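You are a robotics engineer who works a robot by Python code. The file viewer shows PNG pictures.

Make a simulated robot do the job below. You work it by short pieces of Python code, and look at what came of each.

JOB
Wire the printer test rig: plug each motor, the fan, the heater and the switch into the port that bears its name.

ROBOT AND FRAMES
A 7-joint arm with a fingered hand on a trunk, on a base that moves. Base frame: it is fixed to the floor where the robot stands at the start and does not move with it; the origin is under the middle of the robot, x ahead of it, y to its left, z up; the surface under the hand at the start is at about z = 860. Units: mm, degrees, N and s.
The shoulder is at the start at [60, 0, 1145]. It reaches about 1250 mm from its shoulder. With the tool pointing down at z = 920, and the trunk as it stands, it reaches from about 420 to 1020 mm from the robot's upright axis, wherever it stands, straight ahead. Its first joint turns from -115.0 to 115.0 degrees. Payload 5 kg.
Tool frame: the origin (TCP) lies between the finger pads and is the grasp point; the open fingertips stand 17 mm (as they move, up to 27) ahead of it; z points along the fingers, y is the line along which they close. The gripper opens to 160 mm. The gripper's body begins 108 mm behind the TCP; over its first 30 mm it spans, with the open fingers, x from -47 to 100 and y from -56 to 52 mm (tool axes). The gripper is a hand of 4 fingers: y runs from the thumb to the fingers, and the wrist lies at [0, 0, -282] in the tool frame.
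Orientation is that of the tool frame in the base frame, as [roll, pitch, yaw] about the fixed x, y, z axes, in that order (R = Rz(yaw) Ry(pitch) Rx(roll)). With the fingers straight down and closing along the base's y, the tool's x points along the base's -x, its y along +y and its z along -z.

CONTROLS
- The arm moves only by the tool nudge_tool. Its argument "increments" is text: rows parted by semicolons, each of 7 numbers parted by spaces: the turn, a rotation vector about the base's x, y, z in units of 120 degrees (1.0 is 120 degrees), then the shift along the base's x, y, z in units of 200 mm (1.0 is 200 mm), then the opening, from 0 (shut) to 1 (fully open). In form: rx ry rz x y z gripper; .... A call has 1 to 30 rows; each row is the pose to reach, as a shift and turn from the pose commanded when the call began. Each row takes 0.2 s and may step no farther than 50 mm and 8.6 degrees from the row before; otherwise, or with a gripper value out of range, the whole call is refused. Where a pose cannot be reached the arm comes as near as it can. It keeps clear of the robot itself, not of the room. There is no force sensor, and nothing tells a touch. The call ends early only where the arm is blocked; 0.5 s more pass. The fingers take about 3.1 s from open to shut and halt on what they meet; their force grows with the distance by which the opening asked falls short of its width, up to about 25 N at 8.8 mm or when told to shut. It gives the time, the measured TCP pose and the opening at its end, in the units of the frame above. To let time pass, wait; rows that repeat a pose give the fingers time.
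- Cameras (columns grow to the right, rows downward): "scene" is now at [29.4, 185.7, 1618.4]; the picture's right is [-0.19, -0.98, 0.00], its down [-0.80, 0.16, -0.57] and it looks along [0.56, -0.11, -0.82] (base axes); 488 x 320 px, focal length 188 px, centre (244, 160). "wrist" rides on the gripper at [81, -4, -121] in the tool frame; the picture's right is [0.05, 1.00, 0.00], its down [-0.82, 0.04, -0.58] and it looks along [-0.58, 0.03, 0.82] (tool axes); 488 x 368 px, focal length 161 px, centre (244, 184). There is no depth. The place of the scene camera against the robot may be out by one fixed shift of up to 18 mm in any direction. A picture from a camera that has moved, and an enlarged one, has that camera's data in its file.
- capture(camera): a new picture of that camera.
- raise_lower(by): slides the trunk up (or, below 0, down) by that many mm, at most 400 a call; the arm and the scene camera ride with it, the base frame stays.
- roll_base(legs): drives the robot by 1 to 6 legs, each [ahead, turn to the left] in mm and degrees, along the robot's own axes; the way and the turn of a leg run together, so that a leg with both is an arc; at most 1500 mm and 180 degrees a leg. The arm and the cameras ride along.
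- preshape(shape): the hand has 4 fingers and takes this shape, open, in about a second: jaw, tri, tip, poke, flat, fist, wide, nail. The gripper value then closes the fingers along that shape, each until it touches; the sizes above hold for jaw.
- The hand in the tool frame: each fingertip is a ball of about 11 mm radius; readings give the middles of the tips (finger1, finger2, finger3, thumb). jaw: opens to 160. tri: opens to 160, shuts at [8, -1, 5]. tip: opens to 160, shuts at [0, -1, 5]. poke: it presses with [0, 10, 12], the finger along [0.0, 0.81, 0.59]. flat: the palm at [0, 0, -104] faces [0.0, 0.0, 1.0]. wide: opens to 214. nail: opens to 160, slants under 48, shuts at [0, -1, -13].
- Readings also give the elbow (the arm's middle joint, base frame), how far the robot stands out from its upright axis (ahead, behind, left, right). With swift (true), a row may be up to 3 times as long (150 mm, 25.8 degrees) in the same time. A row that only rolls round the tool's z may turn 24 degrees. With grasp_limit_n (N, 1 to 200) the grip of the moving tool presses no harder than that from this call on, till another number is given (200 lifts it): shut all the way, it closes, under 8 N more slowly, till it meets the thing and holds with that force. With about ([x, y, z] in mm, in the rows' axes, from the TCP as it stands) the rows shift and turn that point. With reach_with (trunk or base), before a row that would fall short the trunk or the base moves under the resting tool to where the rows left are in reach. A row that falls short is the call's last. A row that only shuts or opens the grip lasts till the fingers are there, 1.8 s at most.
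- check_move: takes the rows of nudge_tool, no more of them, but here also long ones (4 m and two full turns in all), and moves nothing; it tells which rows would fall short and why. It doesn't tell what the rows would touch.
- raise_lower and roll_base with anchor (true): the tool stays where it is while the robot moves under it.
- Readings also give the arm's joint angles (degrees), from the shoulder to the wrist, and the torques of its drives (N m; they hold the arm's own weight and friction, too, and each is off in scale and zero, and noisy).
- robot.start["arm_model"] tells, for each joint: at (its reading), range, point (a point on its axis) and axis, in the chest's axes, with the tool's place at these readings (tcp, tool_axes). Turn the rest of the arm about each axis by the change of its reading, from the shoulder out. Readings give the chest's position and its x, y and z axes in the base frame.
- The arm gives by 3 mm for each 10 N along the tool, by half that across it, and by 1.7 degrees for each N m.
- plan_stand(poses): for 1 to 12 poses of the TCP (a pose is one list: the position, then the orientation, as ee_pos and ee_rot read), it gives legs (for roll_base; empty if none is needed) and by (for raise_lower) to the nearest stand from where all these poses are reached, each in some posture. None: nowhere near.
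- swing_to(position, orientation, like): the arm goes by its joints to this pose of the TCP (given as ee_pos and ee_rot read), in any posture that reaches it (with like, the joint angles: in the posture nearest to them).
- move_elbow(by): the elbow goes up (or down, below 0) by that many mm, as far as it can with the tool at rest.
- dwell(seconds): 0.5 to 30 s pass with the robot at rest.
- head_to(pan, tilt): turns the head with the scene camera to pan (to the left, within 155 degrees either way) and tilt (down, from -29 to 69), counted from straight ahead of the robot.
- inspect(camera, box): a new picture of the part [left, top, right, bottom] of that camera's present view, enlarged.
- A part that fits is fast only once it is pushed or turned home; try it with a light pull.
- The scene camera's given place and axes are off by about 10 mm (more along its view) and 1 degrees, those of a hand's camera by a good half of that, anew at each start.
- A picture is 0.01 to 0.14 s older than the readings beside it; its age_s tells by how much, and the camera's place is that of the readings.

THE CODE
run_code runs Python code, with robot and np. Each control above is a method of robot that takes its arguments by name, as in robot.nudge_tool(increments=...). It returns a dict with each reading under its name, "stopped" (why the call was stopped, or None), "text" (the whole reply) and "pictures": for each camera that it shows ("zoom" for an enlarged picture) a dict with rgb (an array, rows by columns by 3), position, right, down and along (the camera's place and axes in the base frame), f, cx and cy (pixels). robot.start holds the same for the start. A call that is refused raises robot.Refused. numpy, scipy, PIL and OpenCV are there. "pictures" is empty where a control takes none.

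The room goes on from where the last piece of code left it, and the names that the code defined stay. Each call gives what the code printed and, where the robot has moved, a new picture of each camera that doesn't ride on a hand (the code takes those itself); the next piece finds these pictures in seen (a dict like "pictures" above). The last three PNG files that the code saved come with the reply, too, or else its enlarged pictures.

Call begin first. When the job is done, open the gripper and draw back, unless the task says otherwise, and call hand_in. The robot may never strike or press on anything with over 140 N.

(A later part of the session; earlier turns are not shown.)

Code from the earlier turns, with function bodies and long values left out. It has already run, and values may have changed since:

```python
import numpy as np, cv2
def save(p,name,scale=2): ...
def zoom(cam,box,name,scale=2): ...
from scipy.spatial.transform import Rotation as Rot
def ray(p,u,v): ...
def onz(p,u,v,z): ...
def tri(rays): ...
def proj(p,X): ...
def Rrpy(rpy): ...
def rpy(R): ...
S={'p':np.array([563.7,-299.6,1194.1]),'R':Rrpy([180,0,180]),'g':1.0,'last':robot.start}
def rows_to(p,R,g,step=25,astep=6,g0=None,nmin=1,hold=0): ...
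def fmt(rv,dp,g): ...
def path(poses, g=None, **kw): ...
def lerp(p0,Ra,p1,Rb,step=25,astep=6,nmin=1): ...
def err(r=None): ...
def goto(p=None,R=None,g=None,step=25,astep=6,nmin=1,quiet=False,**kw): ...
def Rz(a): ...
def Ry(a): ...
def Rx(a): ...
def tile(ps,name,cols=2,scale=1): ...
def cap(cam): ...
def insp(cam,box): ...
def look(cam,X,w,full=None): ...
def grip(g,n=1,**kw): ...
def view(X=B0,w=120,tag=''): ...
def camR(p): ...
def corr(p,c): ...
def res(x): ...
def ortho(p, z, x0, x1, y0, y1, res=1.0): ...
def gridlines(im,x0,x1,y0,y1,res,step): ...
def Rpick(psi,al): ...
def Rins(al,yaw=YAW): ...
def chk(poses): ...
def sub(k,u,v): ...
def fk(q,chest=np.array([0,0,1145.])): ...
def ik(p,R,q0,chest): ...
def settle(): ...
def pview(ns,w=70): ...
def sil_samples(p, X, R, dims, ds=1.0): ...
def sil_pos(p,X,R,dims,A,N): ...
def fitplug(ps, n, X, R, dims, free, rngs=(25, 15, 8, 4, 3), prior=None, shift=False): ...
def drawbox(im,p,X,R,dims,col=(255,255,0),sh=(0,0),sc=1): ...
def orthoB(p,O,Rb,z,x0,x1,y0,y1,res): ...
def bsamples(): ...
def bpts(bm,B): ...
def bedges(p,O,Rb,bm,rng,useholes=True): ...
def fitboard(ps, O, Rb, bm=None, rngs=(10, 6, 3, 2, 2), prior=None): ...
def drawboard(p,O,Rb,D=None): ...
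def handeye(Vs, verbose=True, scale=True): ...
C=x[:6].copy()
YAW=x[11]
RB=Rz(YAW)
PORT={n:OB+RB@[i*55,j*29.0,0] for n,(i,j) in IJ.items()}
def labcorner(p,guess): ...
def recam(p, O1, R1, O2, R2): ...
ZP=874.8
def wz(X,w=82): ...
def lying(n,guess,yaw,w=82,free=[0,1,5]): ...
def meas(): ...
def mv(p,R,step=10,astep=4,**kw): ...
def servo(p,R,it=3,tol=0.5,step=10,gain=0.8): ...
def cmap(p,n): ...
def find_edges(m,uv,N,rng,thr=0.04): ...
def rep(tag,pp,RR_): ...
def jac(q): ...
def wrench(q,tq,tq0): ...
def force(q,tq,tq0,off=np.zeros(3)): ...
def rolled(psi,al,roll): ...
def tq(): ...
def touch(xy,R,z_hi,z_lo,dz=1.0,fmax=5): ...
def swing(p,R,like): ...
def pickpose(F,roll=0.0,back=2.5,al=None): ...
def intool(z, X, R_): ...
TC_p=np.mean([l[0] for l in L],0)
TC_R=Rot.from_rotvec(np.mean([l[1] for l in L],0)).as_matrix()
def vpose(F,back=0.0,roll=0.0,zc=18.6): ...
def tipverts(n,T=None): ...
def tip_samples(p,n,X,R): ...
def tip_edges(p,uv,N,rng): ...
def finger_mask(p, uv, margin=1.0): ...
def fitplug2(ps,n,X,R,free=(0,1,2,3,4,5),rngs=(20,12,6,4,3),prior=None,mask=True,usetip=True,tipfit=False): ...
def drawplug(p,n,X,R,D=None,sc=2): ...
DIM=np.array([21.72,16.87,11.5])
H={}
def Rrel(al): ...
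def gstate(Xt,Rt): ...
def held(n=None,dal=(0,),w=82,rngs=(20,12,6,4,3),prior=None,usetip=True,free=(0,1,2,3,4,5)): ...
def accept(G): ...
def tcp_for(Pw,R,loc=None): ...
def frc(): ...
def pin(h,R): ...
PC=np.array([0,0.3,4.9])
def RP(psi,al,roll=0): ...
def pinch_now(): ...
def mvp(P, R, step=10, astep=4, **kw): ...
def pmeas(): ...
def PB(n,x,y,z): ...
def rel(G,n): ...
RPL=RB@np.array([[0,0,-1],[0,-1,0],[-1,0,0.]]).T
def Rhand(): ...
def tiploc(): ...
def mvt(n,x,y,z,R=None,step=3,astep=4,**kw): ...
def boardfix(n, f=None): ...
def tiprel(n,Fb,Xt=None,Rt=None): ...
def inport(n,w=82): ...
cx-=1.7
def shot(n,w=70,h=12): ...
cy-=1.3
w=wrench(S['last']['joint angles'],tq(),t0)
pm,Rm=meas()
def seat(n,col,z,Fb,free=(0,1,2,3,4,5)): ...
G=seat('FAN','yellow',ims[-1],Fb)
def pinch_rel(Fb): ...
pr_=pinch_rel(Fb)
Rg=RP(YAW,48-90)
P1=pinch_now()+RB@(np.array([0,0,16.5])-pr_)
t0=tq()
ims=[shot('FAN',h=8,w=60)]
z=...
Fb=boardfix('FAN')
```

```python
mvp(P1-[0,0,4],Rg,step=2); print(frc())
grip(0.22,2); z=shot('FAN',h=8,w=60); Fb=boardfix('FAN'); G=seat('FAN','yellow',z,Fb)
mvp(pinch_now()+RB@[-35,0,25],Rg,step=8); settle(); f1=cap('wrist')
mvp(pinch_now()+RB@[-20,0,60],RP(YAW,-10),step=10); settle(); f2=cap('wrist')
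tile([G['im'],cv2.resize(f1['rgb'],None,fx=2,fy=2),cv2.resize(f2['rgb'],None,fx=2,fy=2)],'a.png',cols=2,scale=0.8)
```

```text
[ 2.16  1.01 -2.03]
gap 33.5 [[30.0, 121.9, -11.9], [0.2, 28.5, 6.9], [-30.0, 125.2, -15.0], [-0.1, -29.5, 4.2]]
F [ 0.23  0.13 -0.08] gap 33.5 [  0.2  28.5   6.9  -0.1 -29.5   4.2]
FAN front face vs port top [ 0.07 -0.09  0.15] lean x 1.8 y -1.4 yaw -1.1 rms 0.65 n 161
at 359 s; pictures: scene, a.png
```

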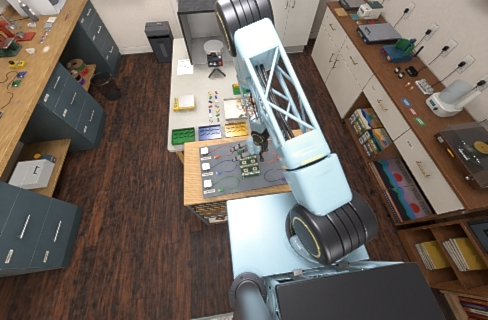

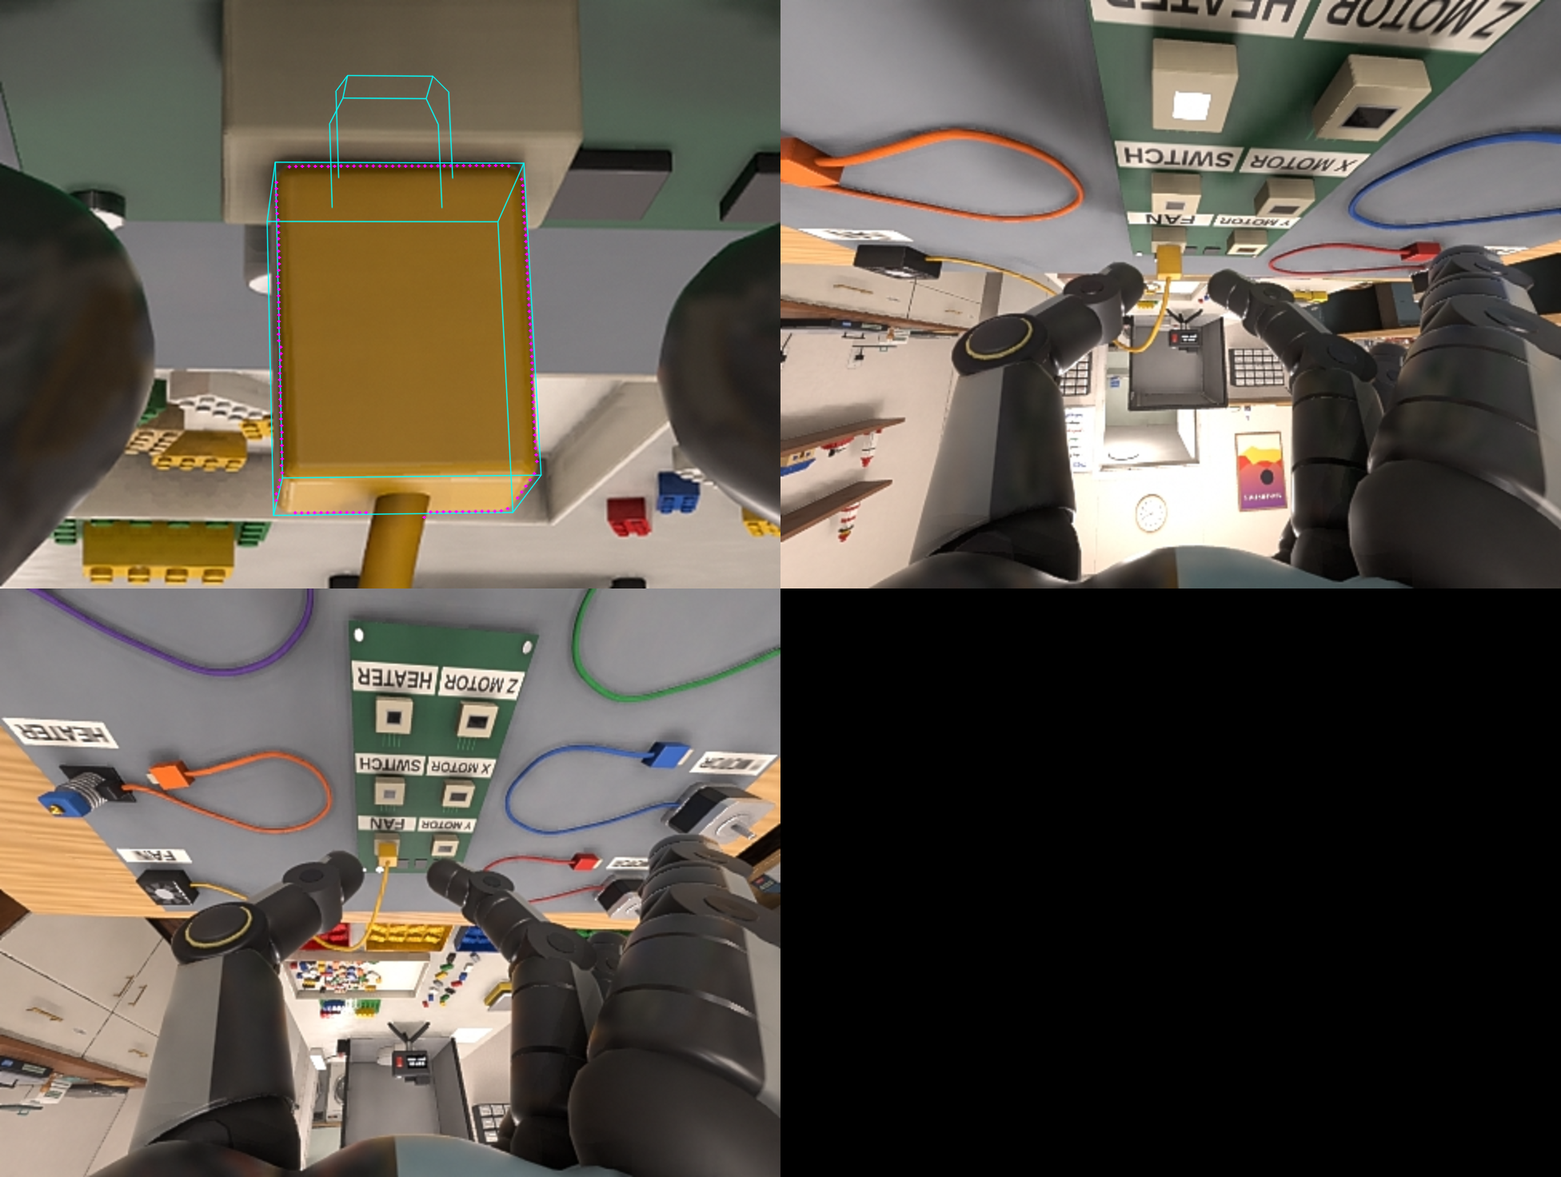

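```python
def lying2(n,guess,yaw,w=82):
    settle(); z,f=wz(guess,w); z['tips']=S['last']['fingertips']
    F=fitplug([z],n,[guess[0],guess[1],ZP+5.78],Rz(yaw),DIM,[0,1,5],rngs=(45,30,15,8))
    F=fitplug2([z],n,F['X'],F['R'],free=(0,1,5),rngs=(8,4,3))
    F['z']=z;F['f']=f;F['im']=drawplug(z,n,F['X'],F['R'],F['D'][0]); F['yaw']=rpy(F['R'])[2]
    F['Xt'],F['Rt']=intool(z,F['X'],F['R'])
    print(n,F['X'],'yaw %.1f rms %.2f n %d'%(F['yaw'],F['rms'],F['n']),'in tool',F['Xt']); return F
def big(p): return cv2.resize(p['rgb'],None,fx=2,fy=2,interpolation=cv2.INTER_CUBIC)
def hover(n,xy,yaw,back=3.5):
    F=dict(X=np.array([*xy,ZP+5.78]),R=Rz(yaw))
    p,R=vpose(F,back); mv(p+[0,0,110],R,step=20,astep=6); mv(p+[0,0,35],R,step=15)
    return lying2(n,F['X'],yaw)
mvp(pinch_now()+[-10,0,30],RP(YAW,0),step=15)
mv([530,190,1020],Rpick(YAW-45,0),step=20,astep=6)
F=hover('blue',(512.3,291.3),YAW+90)
print(S['last']['joint angles'])
tile([F['im'],big(F['f'])],'a.png',cols=2,scale=0.8)
```

```text
blue [511.25 290.93 880.58] yaw 92.2 rms 0.39 n 111 in tool [ 1.74  1.82 47.48]
[-32.6, 68.5, -0.1, 109.8, 10.6, 1.8, 19.2]
at 366 s; pictures: scene, a.png
```

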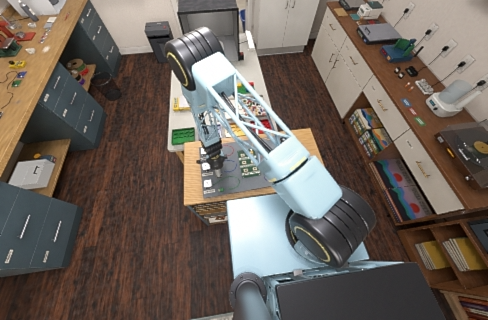

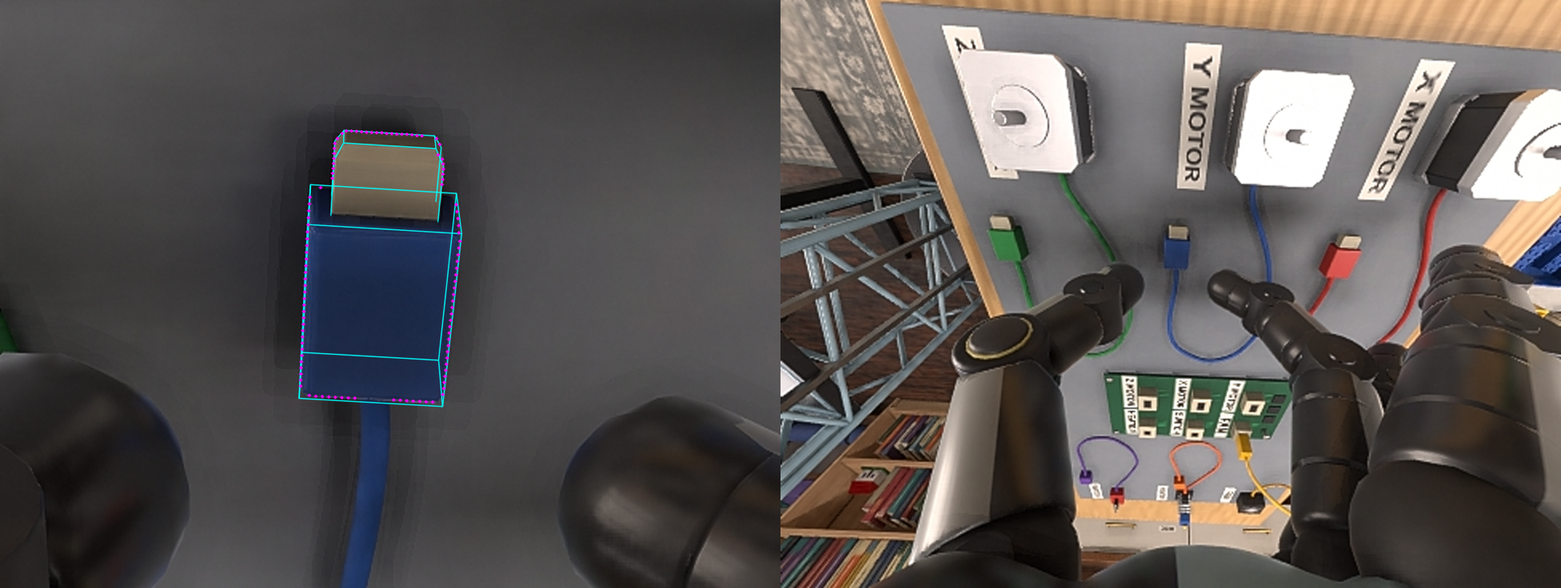

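```python
def pick(n,F,back=3.3):
    global t0
    p,R=vpose(F,back); mv(p+[0,0,7],R,step=8)
    F=lying2(n,F['X'],F['yaw']); Xt=F['Xt']
    p=p+R@[(Xt[0]-back)*0.8,(Xt[1]-0.3)*0.8,0]
    mv(p+[0,0,4],R); grip(0.15,2); settle(); t0=tq()
    for dz in np.arange(2.4,-3.5,-0.6):
        mv(p+[0,0,dz],R); Fz=frc()
        if Fz[2]>2.8: break
    print('touch',round(dz,1),meas()[0]-p,Fz)
    F=lying2(n,F['X'],F['yaw']); H['n']=n; H['Xt'],H['Rt']=F['Xt'],F['Rt']
    grip(0.0,1,grasp_limit_n=5)
    mv(p+[0,0,22],R,step=6); settle(); print(S['last']['fingertips'])
    G=held(); return F,G
F,G=pick('blue',F)
tile([F['im'],G['im']],'a.png',cols=2,scale=0.8)
```

```text
blue [512.96 291.8  880.58] yaw 92.4 rms 0.27 n 129 in tool [ 2.89  1.46 19.56]
gap 24.3 [[30.0, 124.4, -14.7], [0.2, 23.4, 6.2], [-30.7, 124.1, -15.5], [-0.2, -24.5, 4.5]]
touch -0.6 [-0.02 -0.42  0.8 ] [-0.64  0.79  3.74]
blue [511.78 289.07 880.58] yaw 92.0 rms 0.56 n 110 in tool [ 2.26 -0.5  13.52]
gap 13.0 [[30.0, 113.2, -5.6], [0.7, 17.5, 5.5], [-30.4, 113.3, -6.3], [0.2, -19.0, 3.5]]
[[30.2, 100.1, 2.6], [0.7, 17.5, 5.5], [-30.4, 100.7, 1.3], [0.3, -17.7, 3.1]]
alpha -0.6 roll 1.0 skew 0.7 | finger(t,w,n) [ -4.4 -16.1   7.6] thumb [-3.9 19.2  8.9] gap 12.4 rms 0.11 n 88
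at 377 s; pictures: scene, a.png
```

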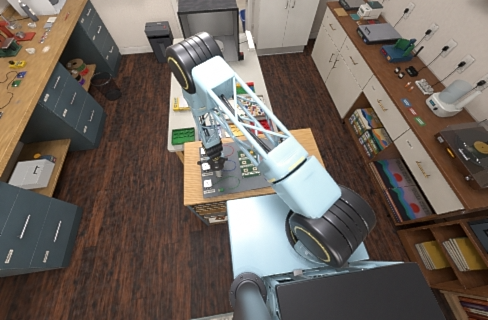

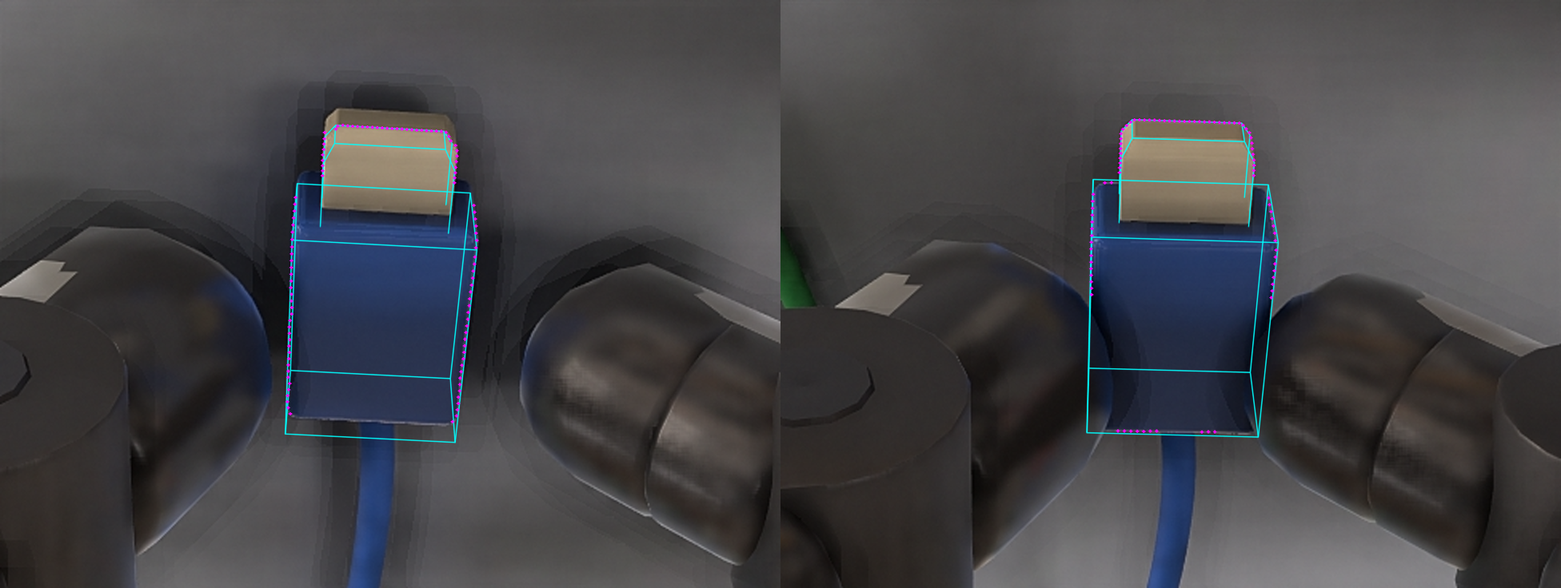

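```python
accept(G)
def corner_setup(port,side):
    # side=+1: near-left corner, -1: near-right corner
    psi=YAW-45*side; td=Rz(psi)@[-1,0,0]; c=PORT[port]+RB@[-10,12*side,0]
    return psi,td,c,c-3.4*td
def deepen(Pp,PSI,target=6.3):
    global t0
    mvp(Pp+[0,0,19],RP(PSI,0),step=6); settle(); t0=tq(); log=[]
    for h in np.arange(15,-0.1,-1.0):
        mvp(Pp+[0,0,h],RP(PSI,0)); Fz=frc(); hm=pmeas()-Pp; log.append((h,hm[2],Fz[2],S['last']['finger_gap']))
        if Fz[2]>14 or (h<=target-2.5 and hm[2]<target+0.7): break
    print(np.array(log).T)
    return held(rngs=(30,20,12,6,4,3))
PSI,tdir,corner,Pp=corner_setup('X',1)
mvp(pinch_now()+[0,0,20],RP(YAW-90,0),step=8)
mvp(Pp+[0,0,35],RP(PSI,0),step=10,astep=4); mvp(Pp+[0,0,20],RP(PSI,0),step=6); settle()
G=held(); accept(G); print('plug-corner in plug axes',G['R'].T@(G['X']-corner))
tile([G['im'],big(G['f'])],'a.png',cols=2,scale=0.8); save(look('scene',[570,160,900],82),'c.png')
```

```text
alpha 0.0 roll -1.9 skew 1.4 | finger(t,w,n) [ -4.4 -14.8   7.3] thumb [-3.6 19.4 10.5] gap 11.7 rms 0.23 n 85
plug-corner in plug axes [ 0.59 -2.04 12.12]
at 383 s; pictures: scene, a.png, c.png
```

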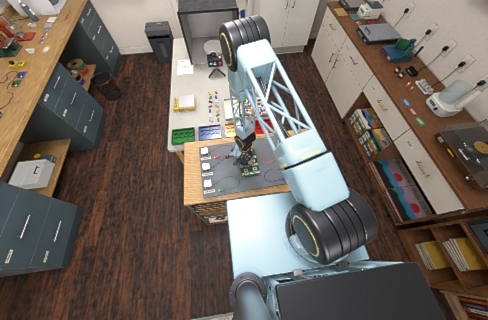

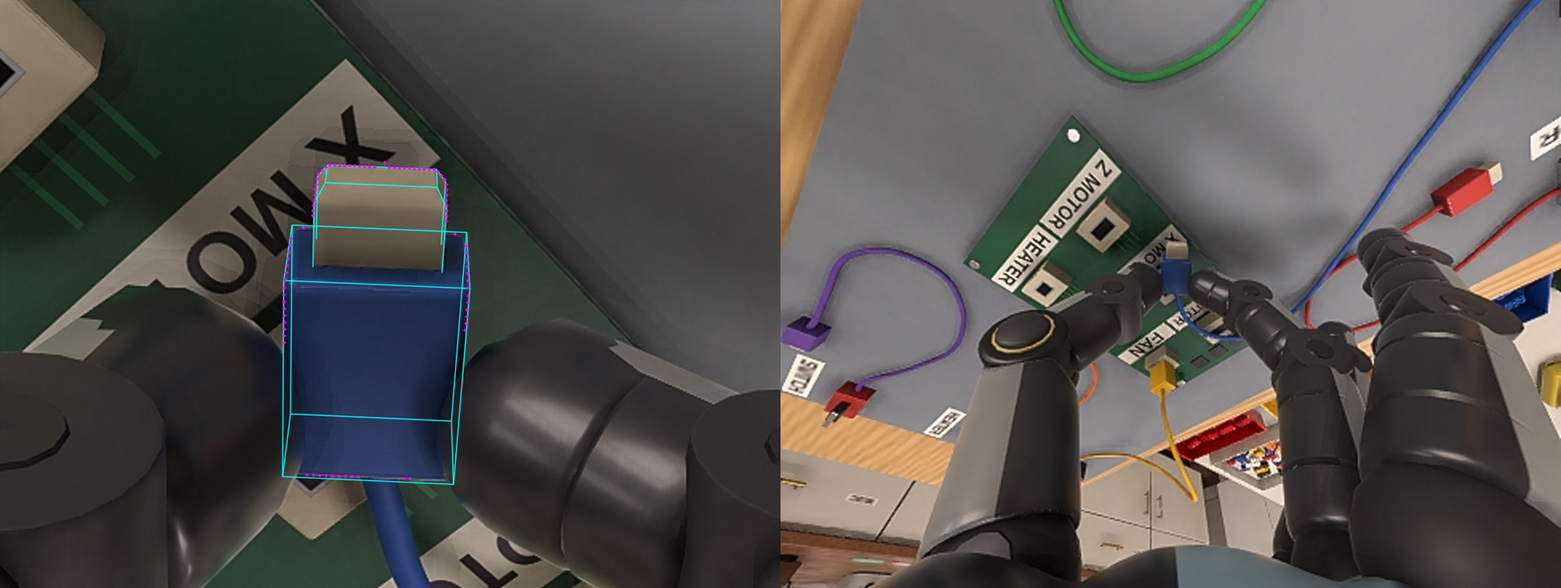

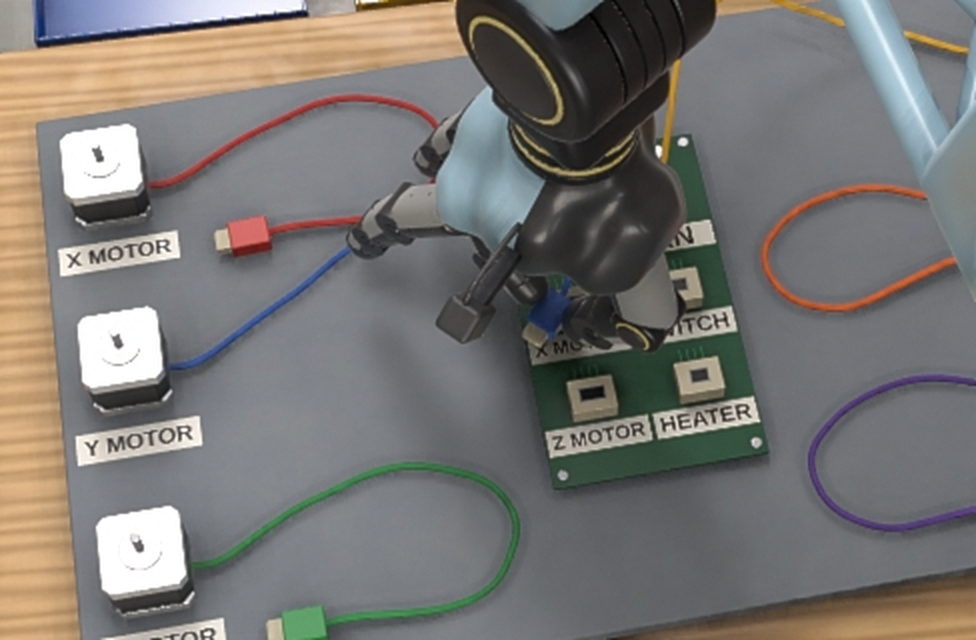

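```python
Pp=Pp+1.5*G['R'][:,1]*[1,1,0]
H['Xt']=PC+Rrel(0)@[4,-1,-0.5]; H['Rt']=Rrel(0)@Rx(3.3)
G=deepen(Pp,PSI)
tile([G['im'],big(G['z'])],'a.png',cols=2,scale=0.8)
```

```text
[[15.   14.   13.   12.   11.   10.    9.    8.    7.    6.    5.    4.    3.  ]
 [15.77 15.57 13.27 13.47 13.27 12.97 12.57  7.97  8.27  6.67  6.47  5.77  4.97]
 [ 0.02  0.62  1.07  3.9   5.3   8.    8.69  3.98  2.49  4.23  5.39  7.68  6.59]
 [11.6  11.6  11.7  11.7  11.7  12.   12.1  11.9  12.1  12.2  12.1  12.2  12.2 ]]
alpha 0.9 roll 3.1 skew 1.8 | finger(t,w,n) [ -5.7 -15.9  -1.2] thumb [-4.7 16.3 -0.9] gap 12.2 rms 0.13 n 77
at 390 s; pictures: scene, a.png
```

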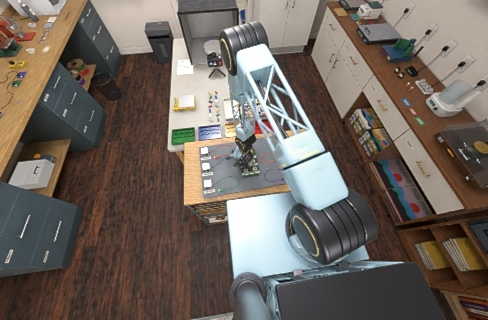

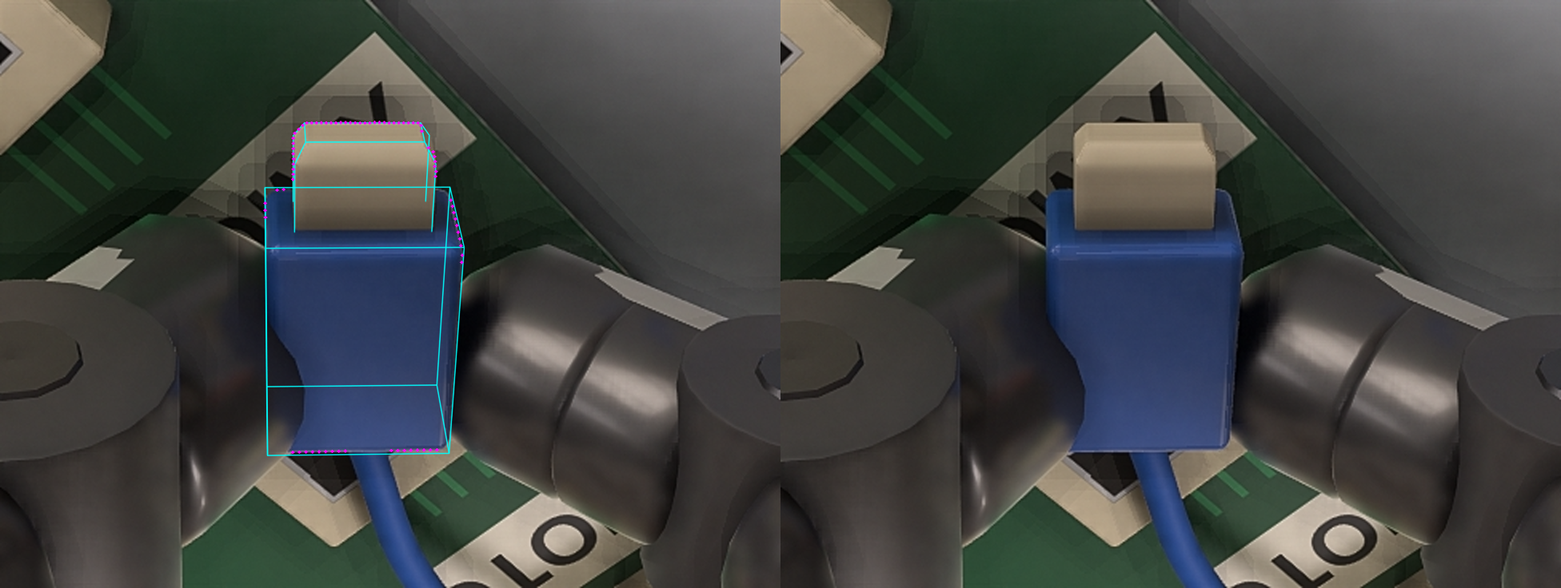

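```python
accept(G)
for al in (10,20,28):
    mvp(Pp+[0,0,5.0],RP(PSI,al),astep=2.5); print(al,pmeas()-Pp,S['last']['finger_gap'])
mvp(Pp+[0,0,32],RP(PSI,28),step=5); settle()
G=held(dal=(16,21,26)); accept(G); ims=[G['im']]
mvp(PB('Y',5,12,42),RP(YAW-15,0),step=8,astep=5); settle()
G=held(); accept(G); ims+=[G['im'],big(G['f'])]
tile(ims,'a.png',cols=2,scale=0.8)
```

```text
10 [1.05 0.79 6.73] 12.1
20 [0.32 1.08 7.96] 12.1
28 [ 0.16 -1.    5.44] 11.4
alpha 13.4 roll 2.7 skew 2.2 | finger(t,w,n) [ -6.1 -12.2  -1.4] thumb [-5.4 19.1 -1. ] gap 11.5 rms 0.20 n 86
alpha 12.1 roll -1.0 skew 0.4 | finger(t,w,n) [ -5.9 -11.5  -2. ] thumb [-6.  20.2  0.6] gap 12.2 rms 0.34 n 80
at 403 s; pictures: scene, a.png
```

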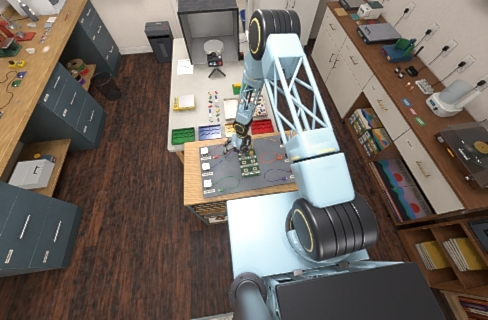

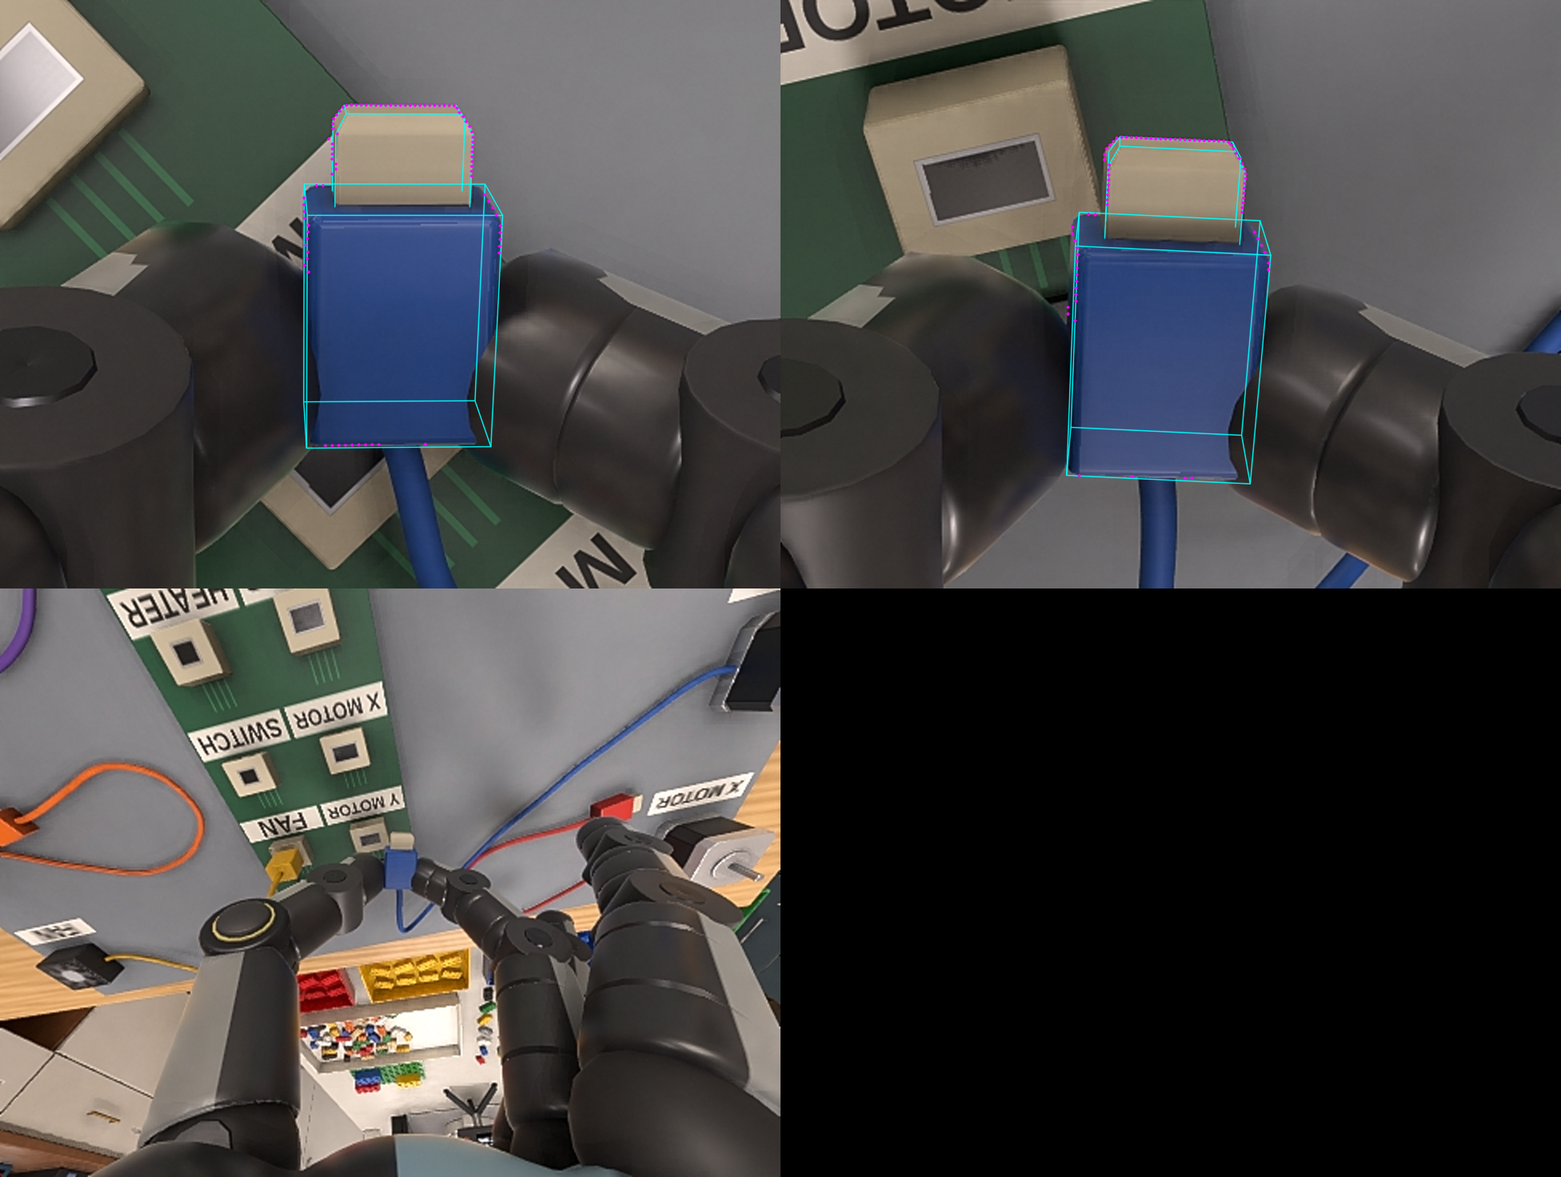

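```python
def toolpt(u,v,x):
    d=TC_R@np.array([(u-244)/161.2,(v-184)/161.2,1]); s=(x-TC_p[0])/d[0]; return TC_p+s*d,s
for nm,u,v,x_,rpx in [('thumb IP',210,180.6,14.5,18),('thumb MCP',150,208.8,16,27),('finger DIP',293.7,182.5,11.5,13),('finger PIP',335.6,218,12.5,18)]:
    P_,s_=toolpt(u,v,x_); print(nm,P_,'radius',rpx*s_/161.2)
def tipend(): return H['Rt'].T@(tiploc()-PC)
print('tip end from pinch (t,w,n)',tipend())
Rw=RP(YAW,-45)
mvp(PB('X',30,0,45),RP(YAW,-20),step=8,astep=5); mvp(PB('X',30,0,32),Rw,step=8,astep=5); settle()
G=held(); accept(G); rel(G,'X'); print(S['last']['joint angles'])
tile([G['im'],big(G['f'])],'a.png',cols=2,scale=0.8)
```

```text
thumb IP [ 14.5  -26.84 -19.47] radius 12.913669941909907
thumb MCP [ 16.   -53.55 -51.61] radius 14.707659682104378
finger DIP [ 11.5   36.2  -12.33] radius 10.05957002178521
finger PIP [ 12.5   51.53 -49.25] radius 10.526956891629613
tip end from pinch (t,w,n) [24.79 -3.15  0.82]
alpha -1.3 roll -0.0 skew 0.3 | finger(t,w,n) [ -6.  -12.3  -1.2] thumb [-5.8 20.9  0.8] gap 12.3 rms 1.13 n 75
  tip end [12.28  1.49 16.34] lean x -46.2 y -0.4 yaw 2.5 pinch [29.6  -0.27 32.19]
[-50.4, 88.2, -24.5, 124.7, 9.0, -64.9, -43.3]
at 412 s; pictures: scene, a.png
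```

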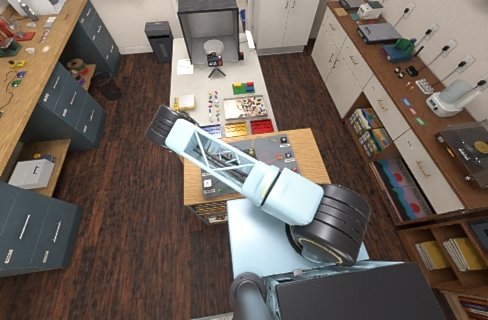

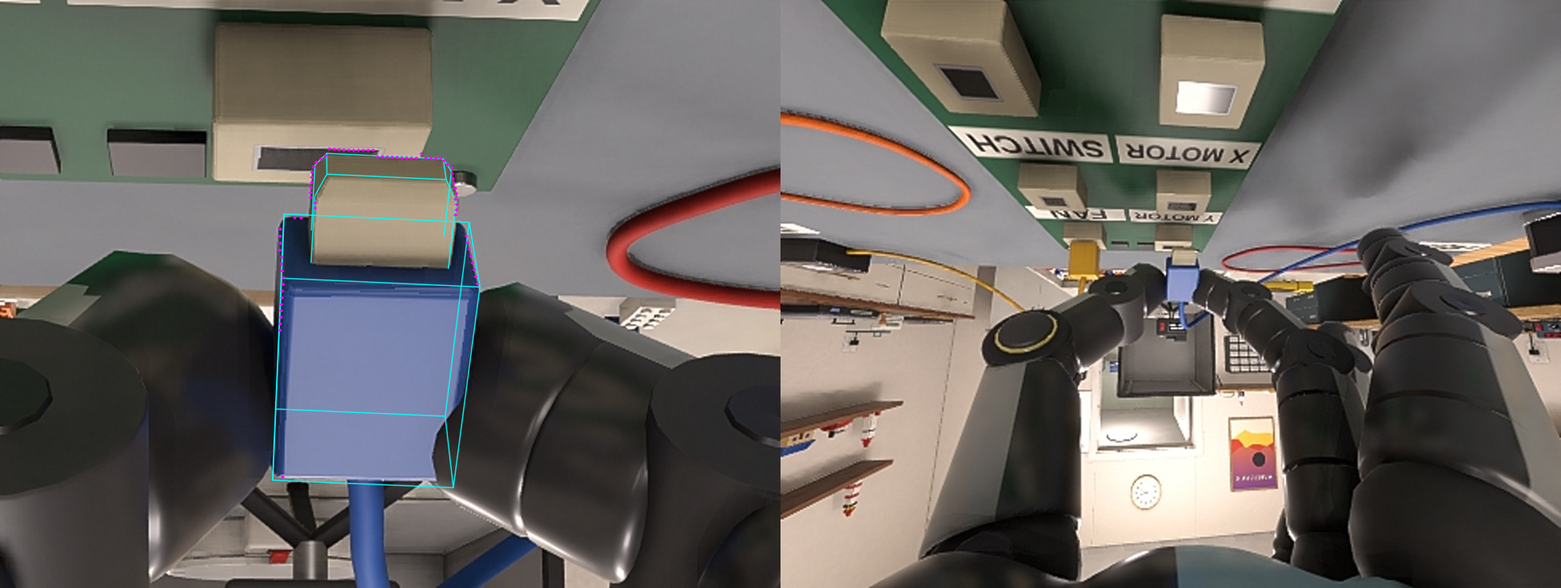

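```python
grip(0.03,2,grasp_limit_n=14); settle()
G=held(); accept(G); rel(G,'X'); ims=[G['im']]
def wallpath(al0,tilt,te):
    # pinch positions that keep the nose on the far wall while the plug comes upright
    out=[]
    phi0=90-tilt-al0
    for phi in np.linspace(phi0,0,max(2,int(abs(phi0)/5)+1)):
        s_,c_=np.sin(np.radians(phi)),np.cos(np.radians(phi))
        cs=[(te[0],te[2]+2.0),(te[0]-1.6,te[2]+2.9)]
        k=int(np.argmax([a*s_+b*c_ for a,b in cs])); a,b=cs[k]
        out.append((phi,10+a*s_+b*c_,a*c_-b*s_-3.5))
    return np.array(out)
te=tipend(); W=wallpath(-1,45,te); print(te); print(W.T)
```

```text
gap 11.3 [[30.3, 95.9, 3.9], [-0.8, 15.3, 5.9], [-30.2, 95.6, 4.0], [0.2, -15.5, 3.0]]
alpha -11.9 roll 12.8 skew 6.6 | finger(t,w,n) [-5.2 -7.3  9.7] thumb [-1.3 22.9  4.9] gap 11.3 rms 1.14 n 30
  tip end [16.2   1.25 13.51] lean x -55.8 y -7.3 yaw 0.7 pinch [29.6  -0.37 32.29]
[22.18 -7.36 -7.28]
[[46.   40.89 35.78 30.67 25.56 20.44 15.33 10.22  5.11  0.  ]
 [22.29 20.53 18.68 16.77 14.93 13.08 11.22  9.34  7.47  5.62]
 [15.71 16.73 17.58 18.27 16.96 17.32 17.51 17.53 17.39 17.08]]
at 419 s; pictures: scene, 738_zoom.png
```

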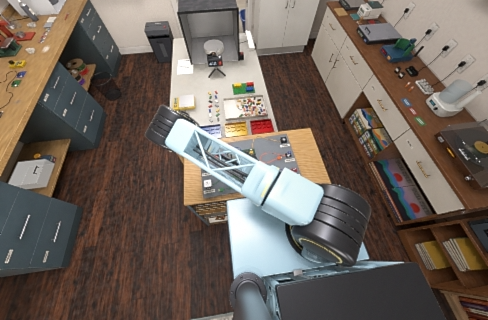

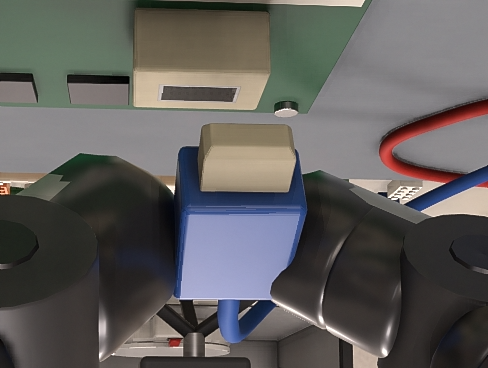

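```python
pm,Rm=meas(); f=corr(cap('wrist'),C); u,v=proj(f,pm+Rm@np.array([5,1,5]))
BOX=[u-32,v-24,u+32,v+24]; print(BOX)
ims=[]
for k in range(4):
    ims.append(insp('wrist',BOX)); r=robot.dwell(seconds=0.53); S['last']=r; print(r['t'],r['finger_gap'],r['fingertips'])
tile([(255*(i['rgb']/255.)**0.7).astype(np.uint8) for i in ims],'a.png',cols=2,scale=1.6)
```

```text
[np.float64(217.39265722245895), np.float64(150.47343498894054), np.float64(281.392657222459), np.float64(198.47343498894054)]
424.4 11.4 [[30.8, 94.8, 4.2], [-0.2, 13.9, 4.5], [-30.0, 95.6, 5.3], [0.7, -17.2, 4.8]]
425.5 10.0 [[30.8, 94.8, 4.2], [0.1, 14.9, 6.1], [-30.0, 95.6, 5.3], [-0.1, -16.0, 3.9]]
426.6 10.0 [[30.8, 94.8, 4.2], [0.1, 14.9, 6.1], [-30.0, 95.6, 5.3], [-0.1, -16.0, 3.9]]
427.7 10.0 [[30.8, 94.8, 4.2], [0.1, 14.9, 6.1], [-30.0, 95.6, 5.3], [-0.1, -16.0, 3.9]]
at 428 s; pictures: scene, a.png
```

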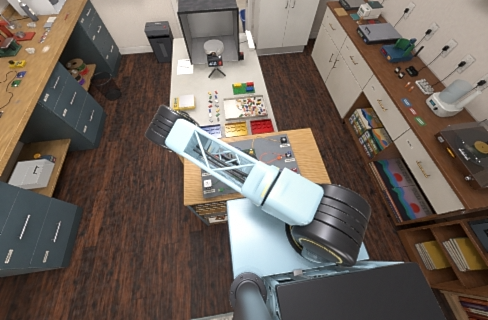

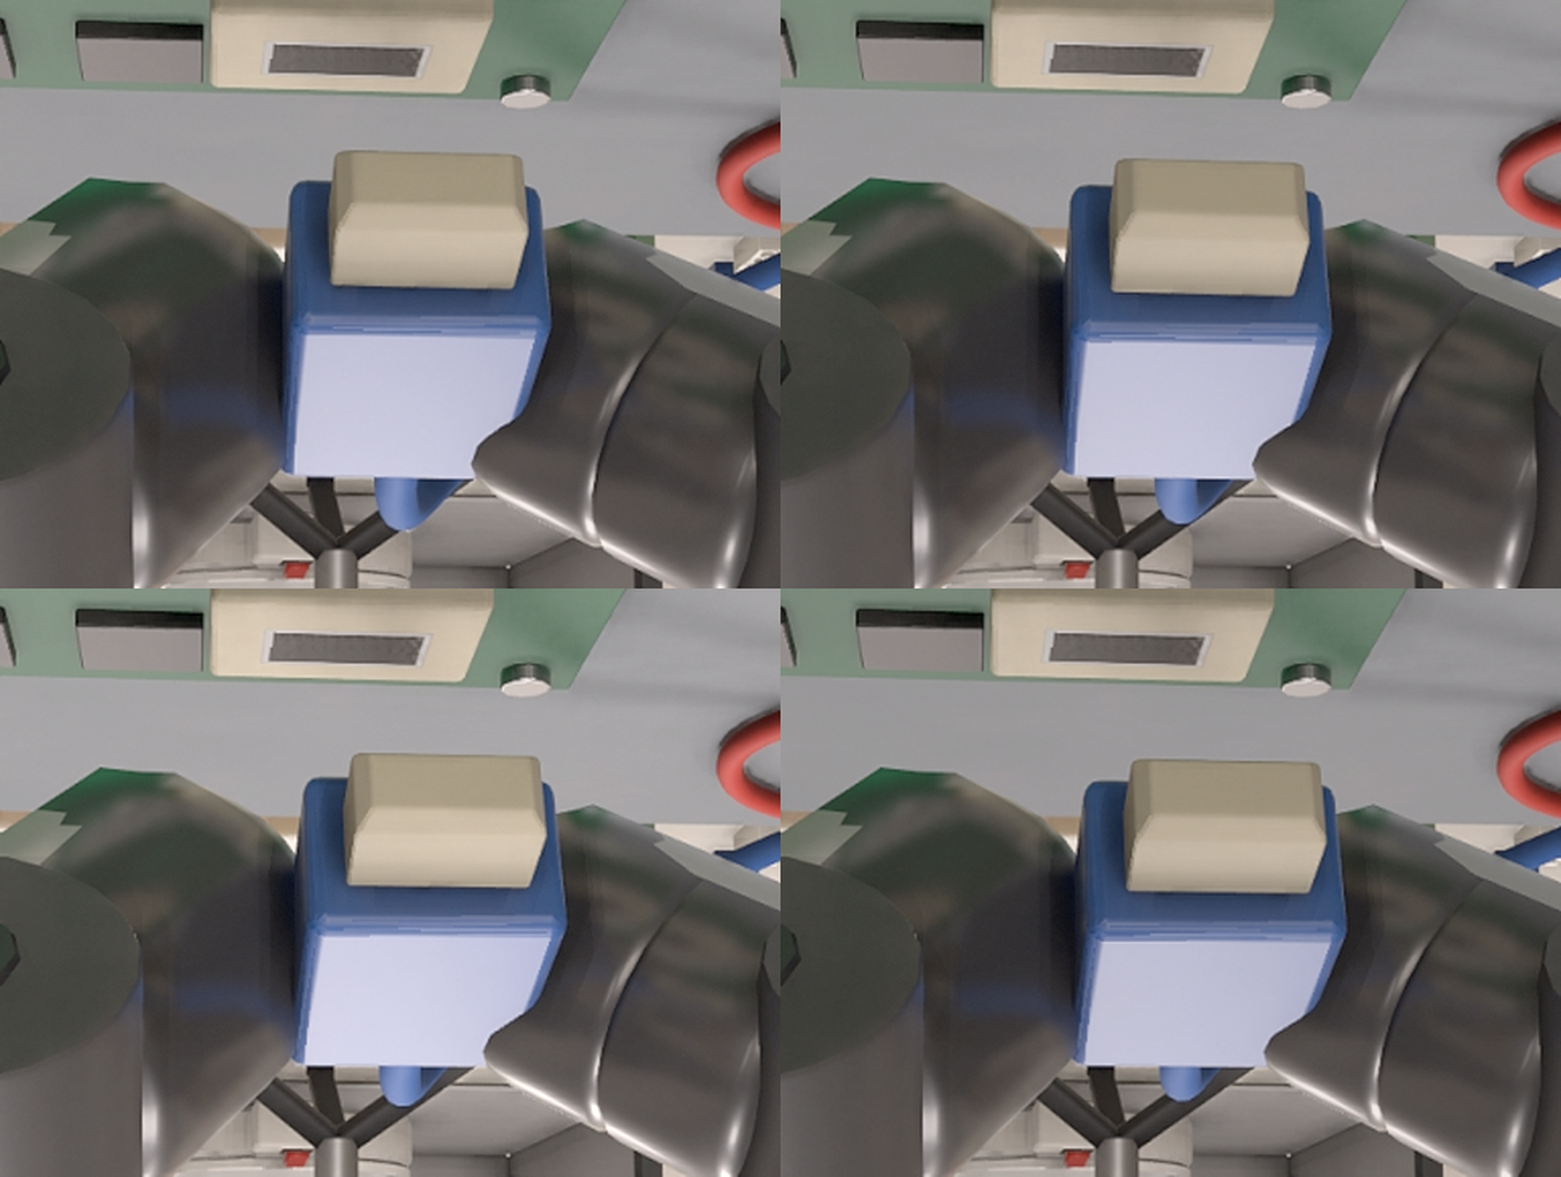

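```python
grip(0.03,1,grasp_limit_n=6)
mvp(PB('X',10,15,42),RP(YAW-15,0),step=8,astep=6); settle(); ims=[insp('wrist',BOX)]; print(S['last']['finger_gap'])
mvp([525,220,930],RP(YAW-60,0),step=10,astep=5)
mvp([513,284,915],RP(YAW-90,0),step=10,astep=5); settle(); ims.append(insp('wrist',BOX)); print(S['last']['finger_gap'])
H['Rt']=Rrel(-10)@Rx(3); H['Xt']=PC+H['Rt']@[6,-2,1]
G=held(dal=(-15,-8,0,8))
tile([big(i) for i in ims]+[G['im'],big(G['f'])],'a.png',cols=2,scale=0.8)
```

```text
gap 10.8 [[29.6, 95.4, 5.0], [0.1, 14.9, 6.1], [-30.0, 95.6, 5.3], [0.2, -16.6, 3.9]]
10.0
10.0
alpha -30.7 roll 2.4 skew -3.0 | finger(t,w,n) [ -6.1 -12.   -0.2] thumb [-6.8 19.6  0.2] gap 10.0 rms 0.16 n 41
at 443 s; pictures: scene, a.png
```

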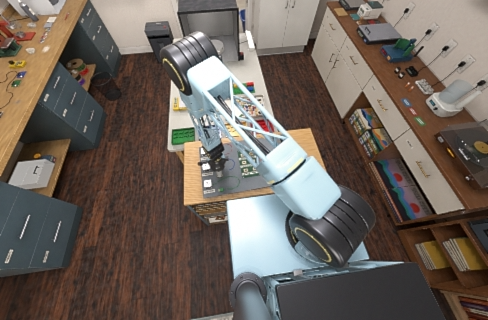

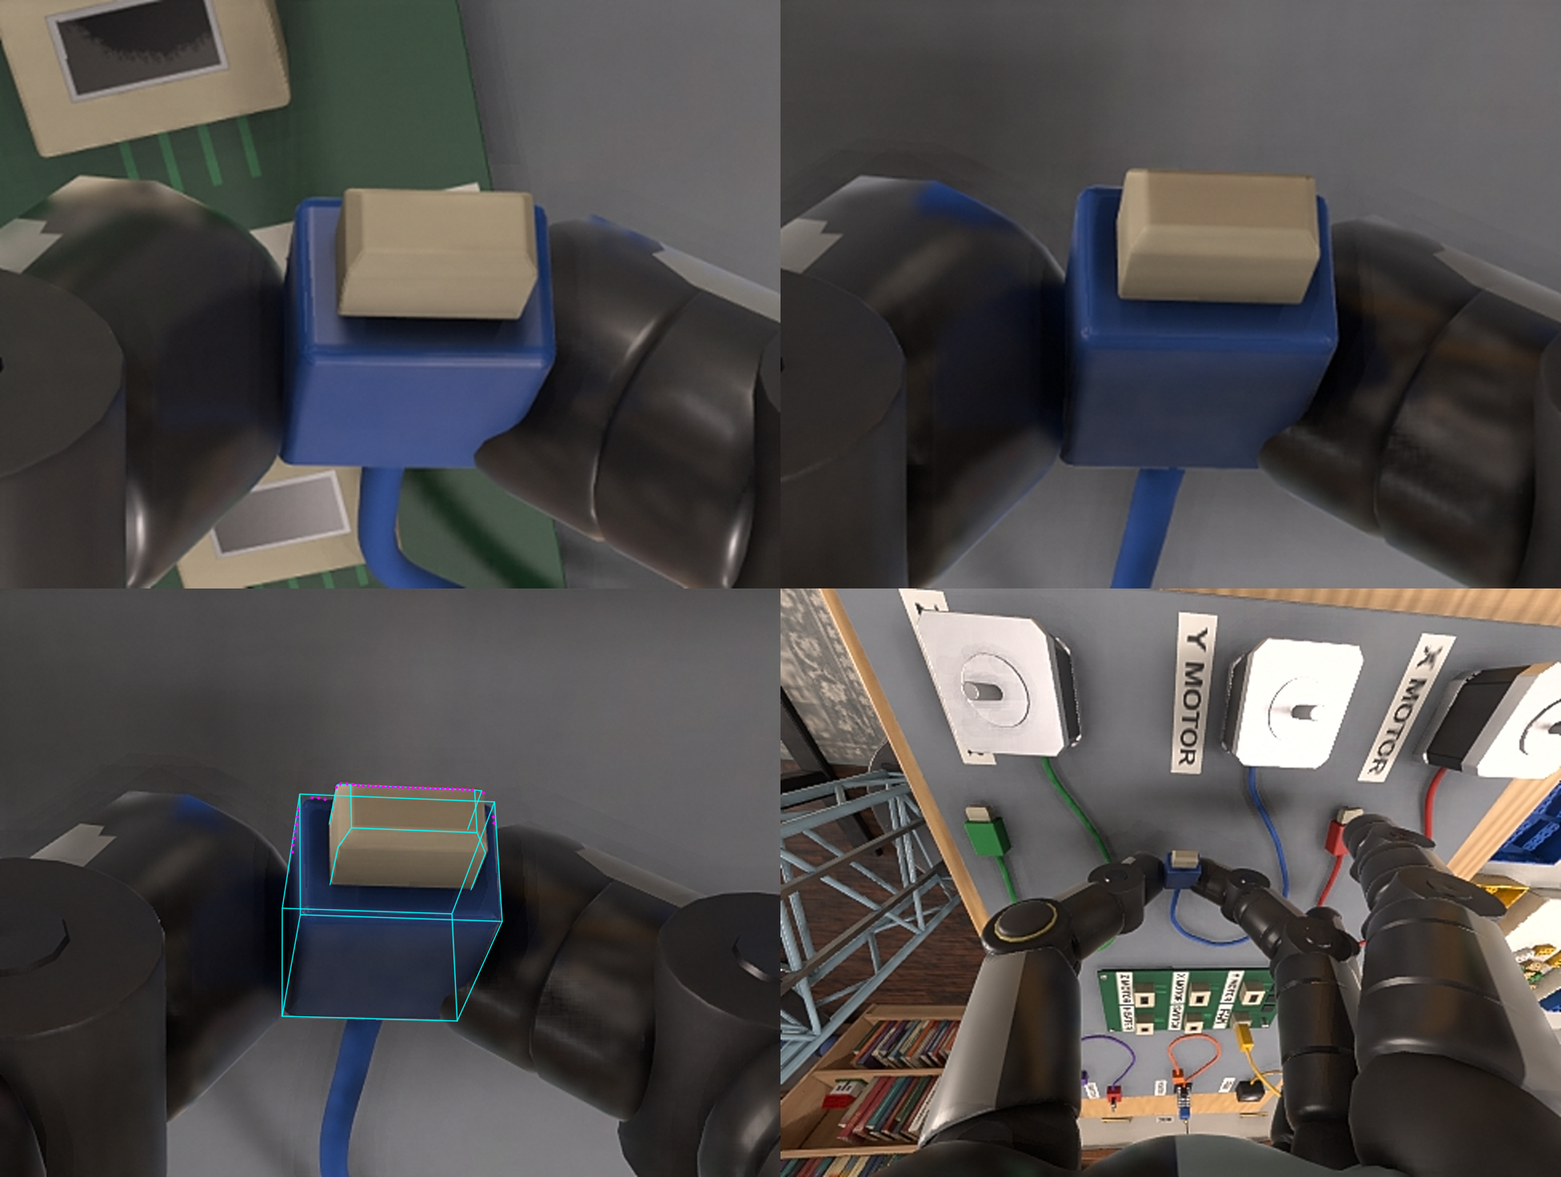

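```python
Rv=Rpick(YAW-90,0); p=np.array([513,284,ZP+18.6])
mv(p+[0,0,5],Rv,step=6); settle(); t0=tq()
for dz in np.arange(3,-2,-0.8):
    mv(p+[0,0,dz],Rv); Fz=frc()
    if Fz[2]>2.5: break
print(dz,Fz)
grip(0.22,2); mv(p+[0,0,30],Rv,step=6); settle()
z,f=wz([513,290,881],100); tile([big(z),big(f)],'a.png',cols=2,scale=0.8)
```

```text
-0.1999999999999993 [-0.66 -0.61  4.78]
gap 34.3 [[30.9, 117.4, -9.1], [0.3, 20.2, 3.8], [-29.8, 116.8, -8.0], [0.3, -30.9, 2.9]]
at 457 s; pictures: scene, a.png
```

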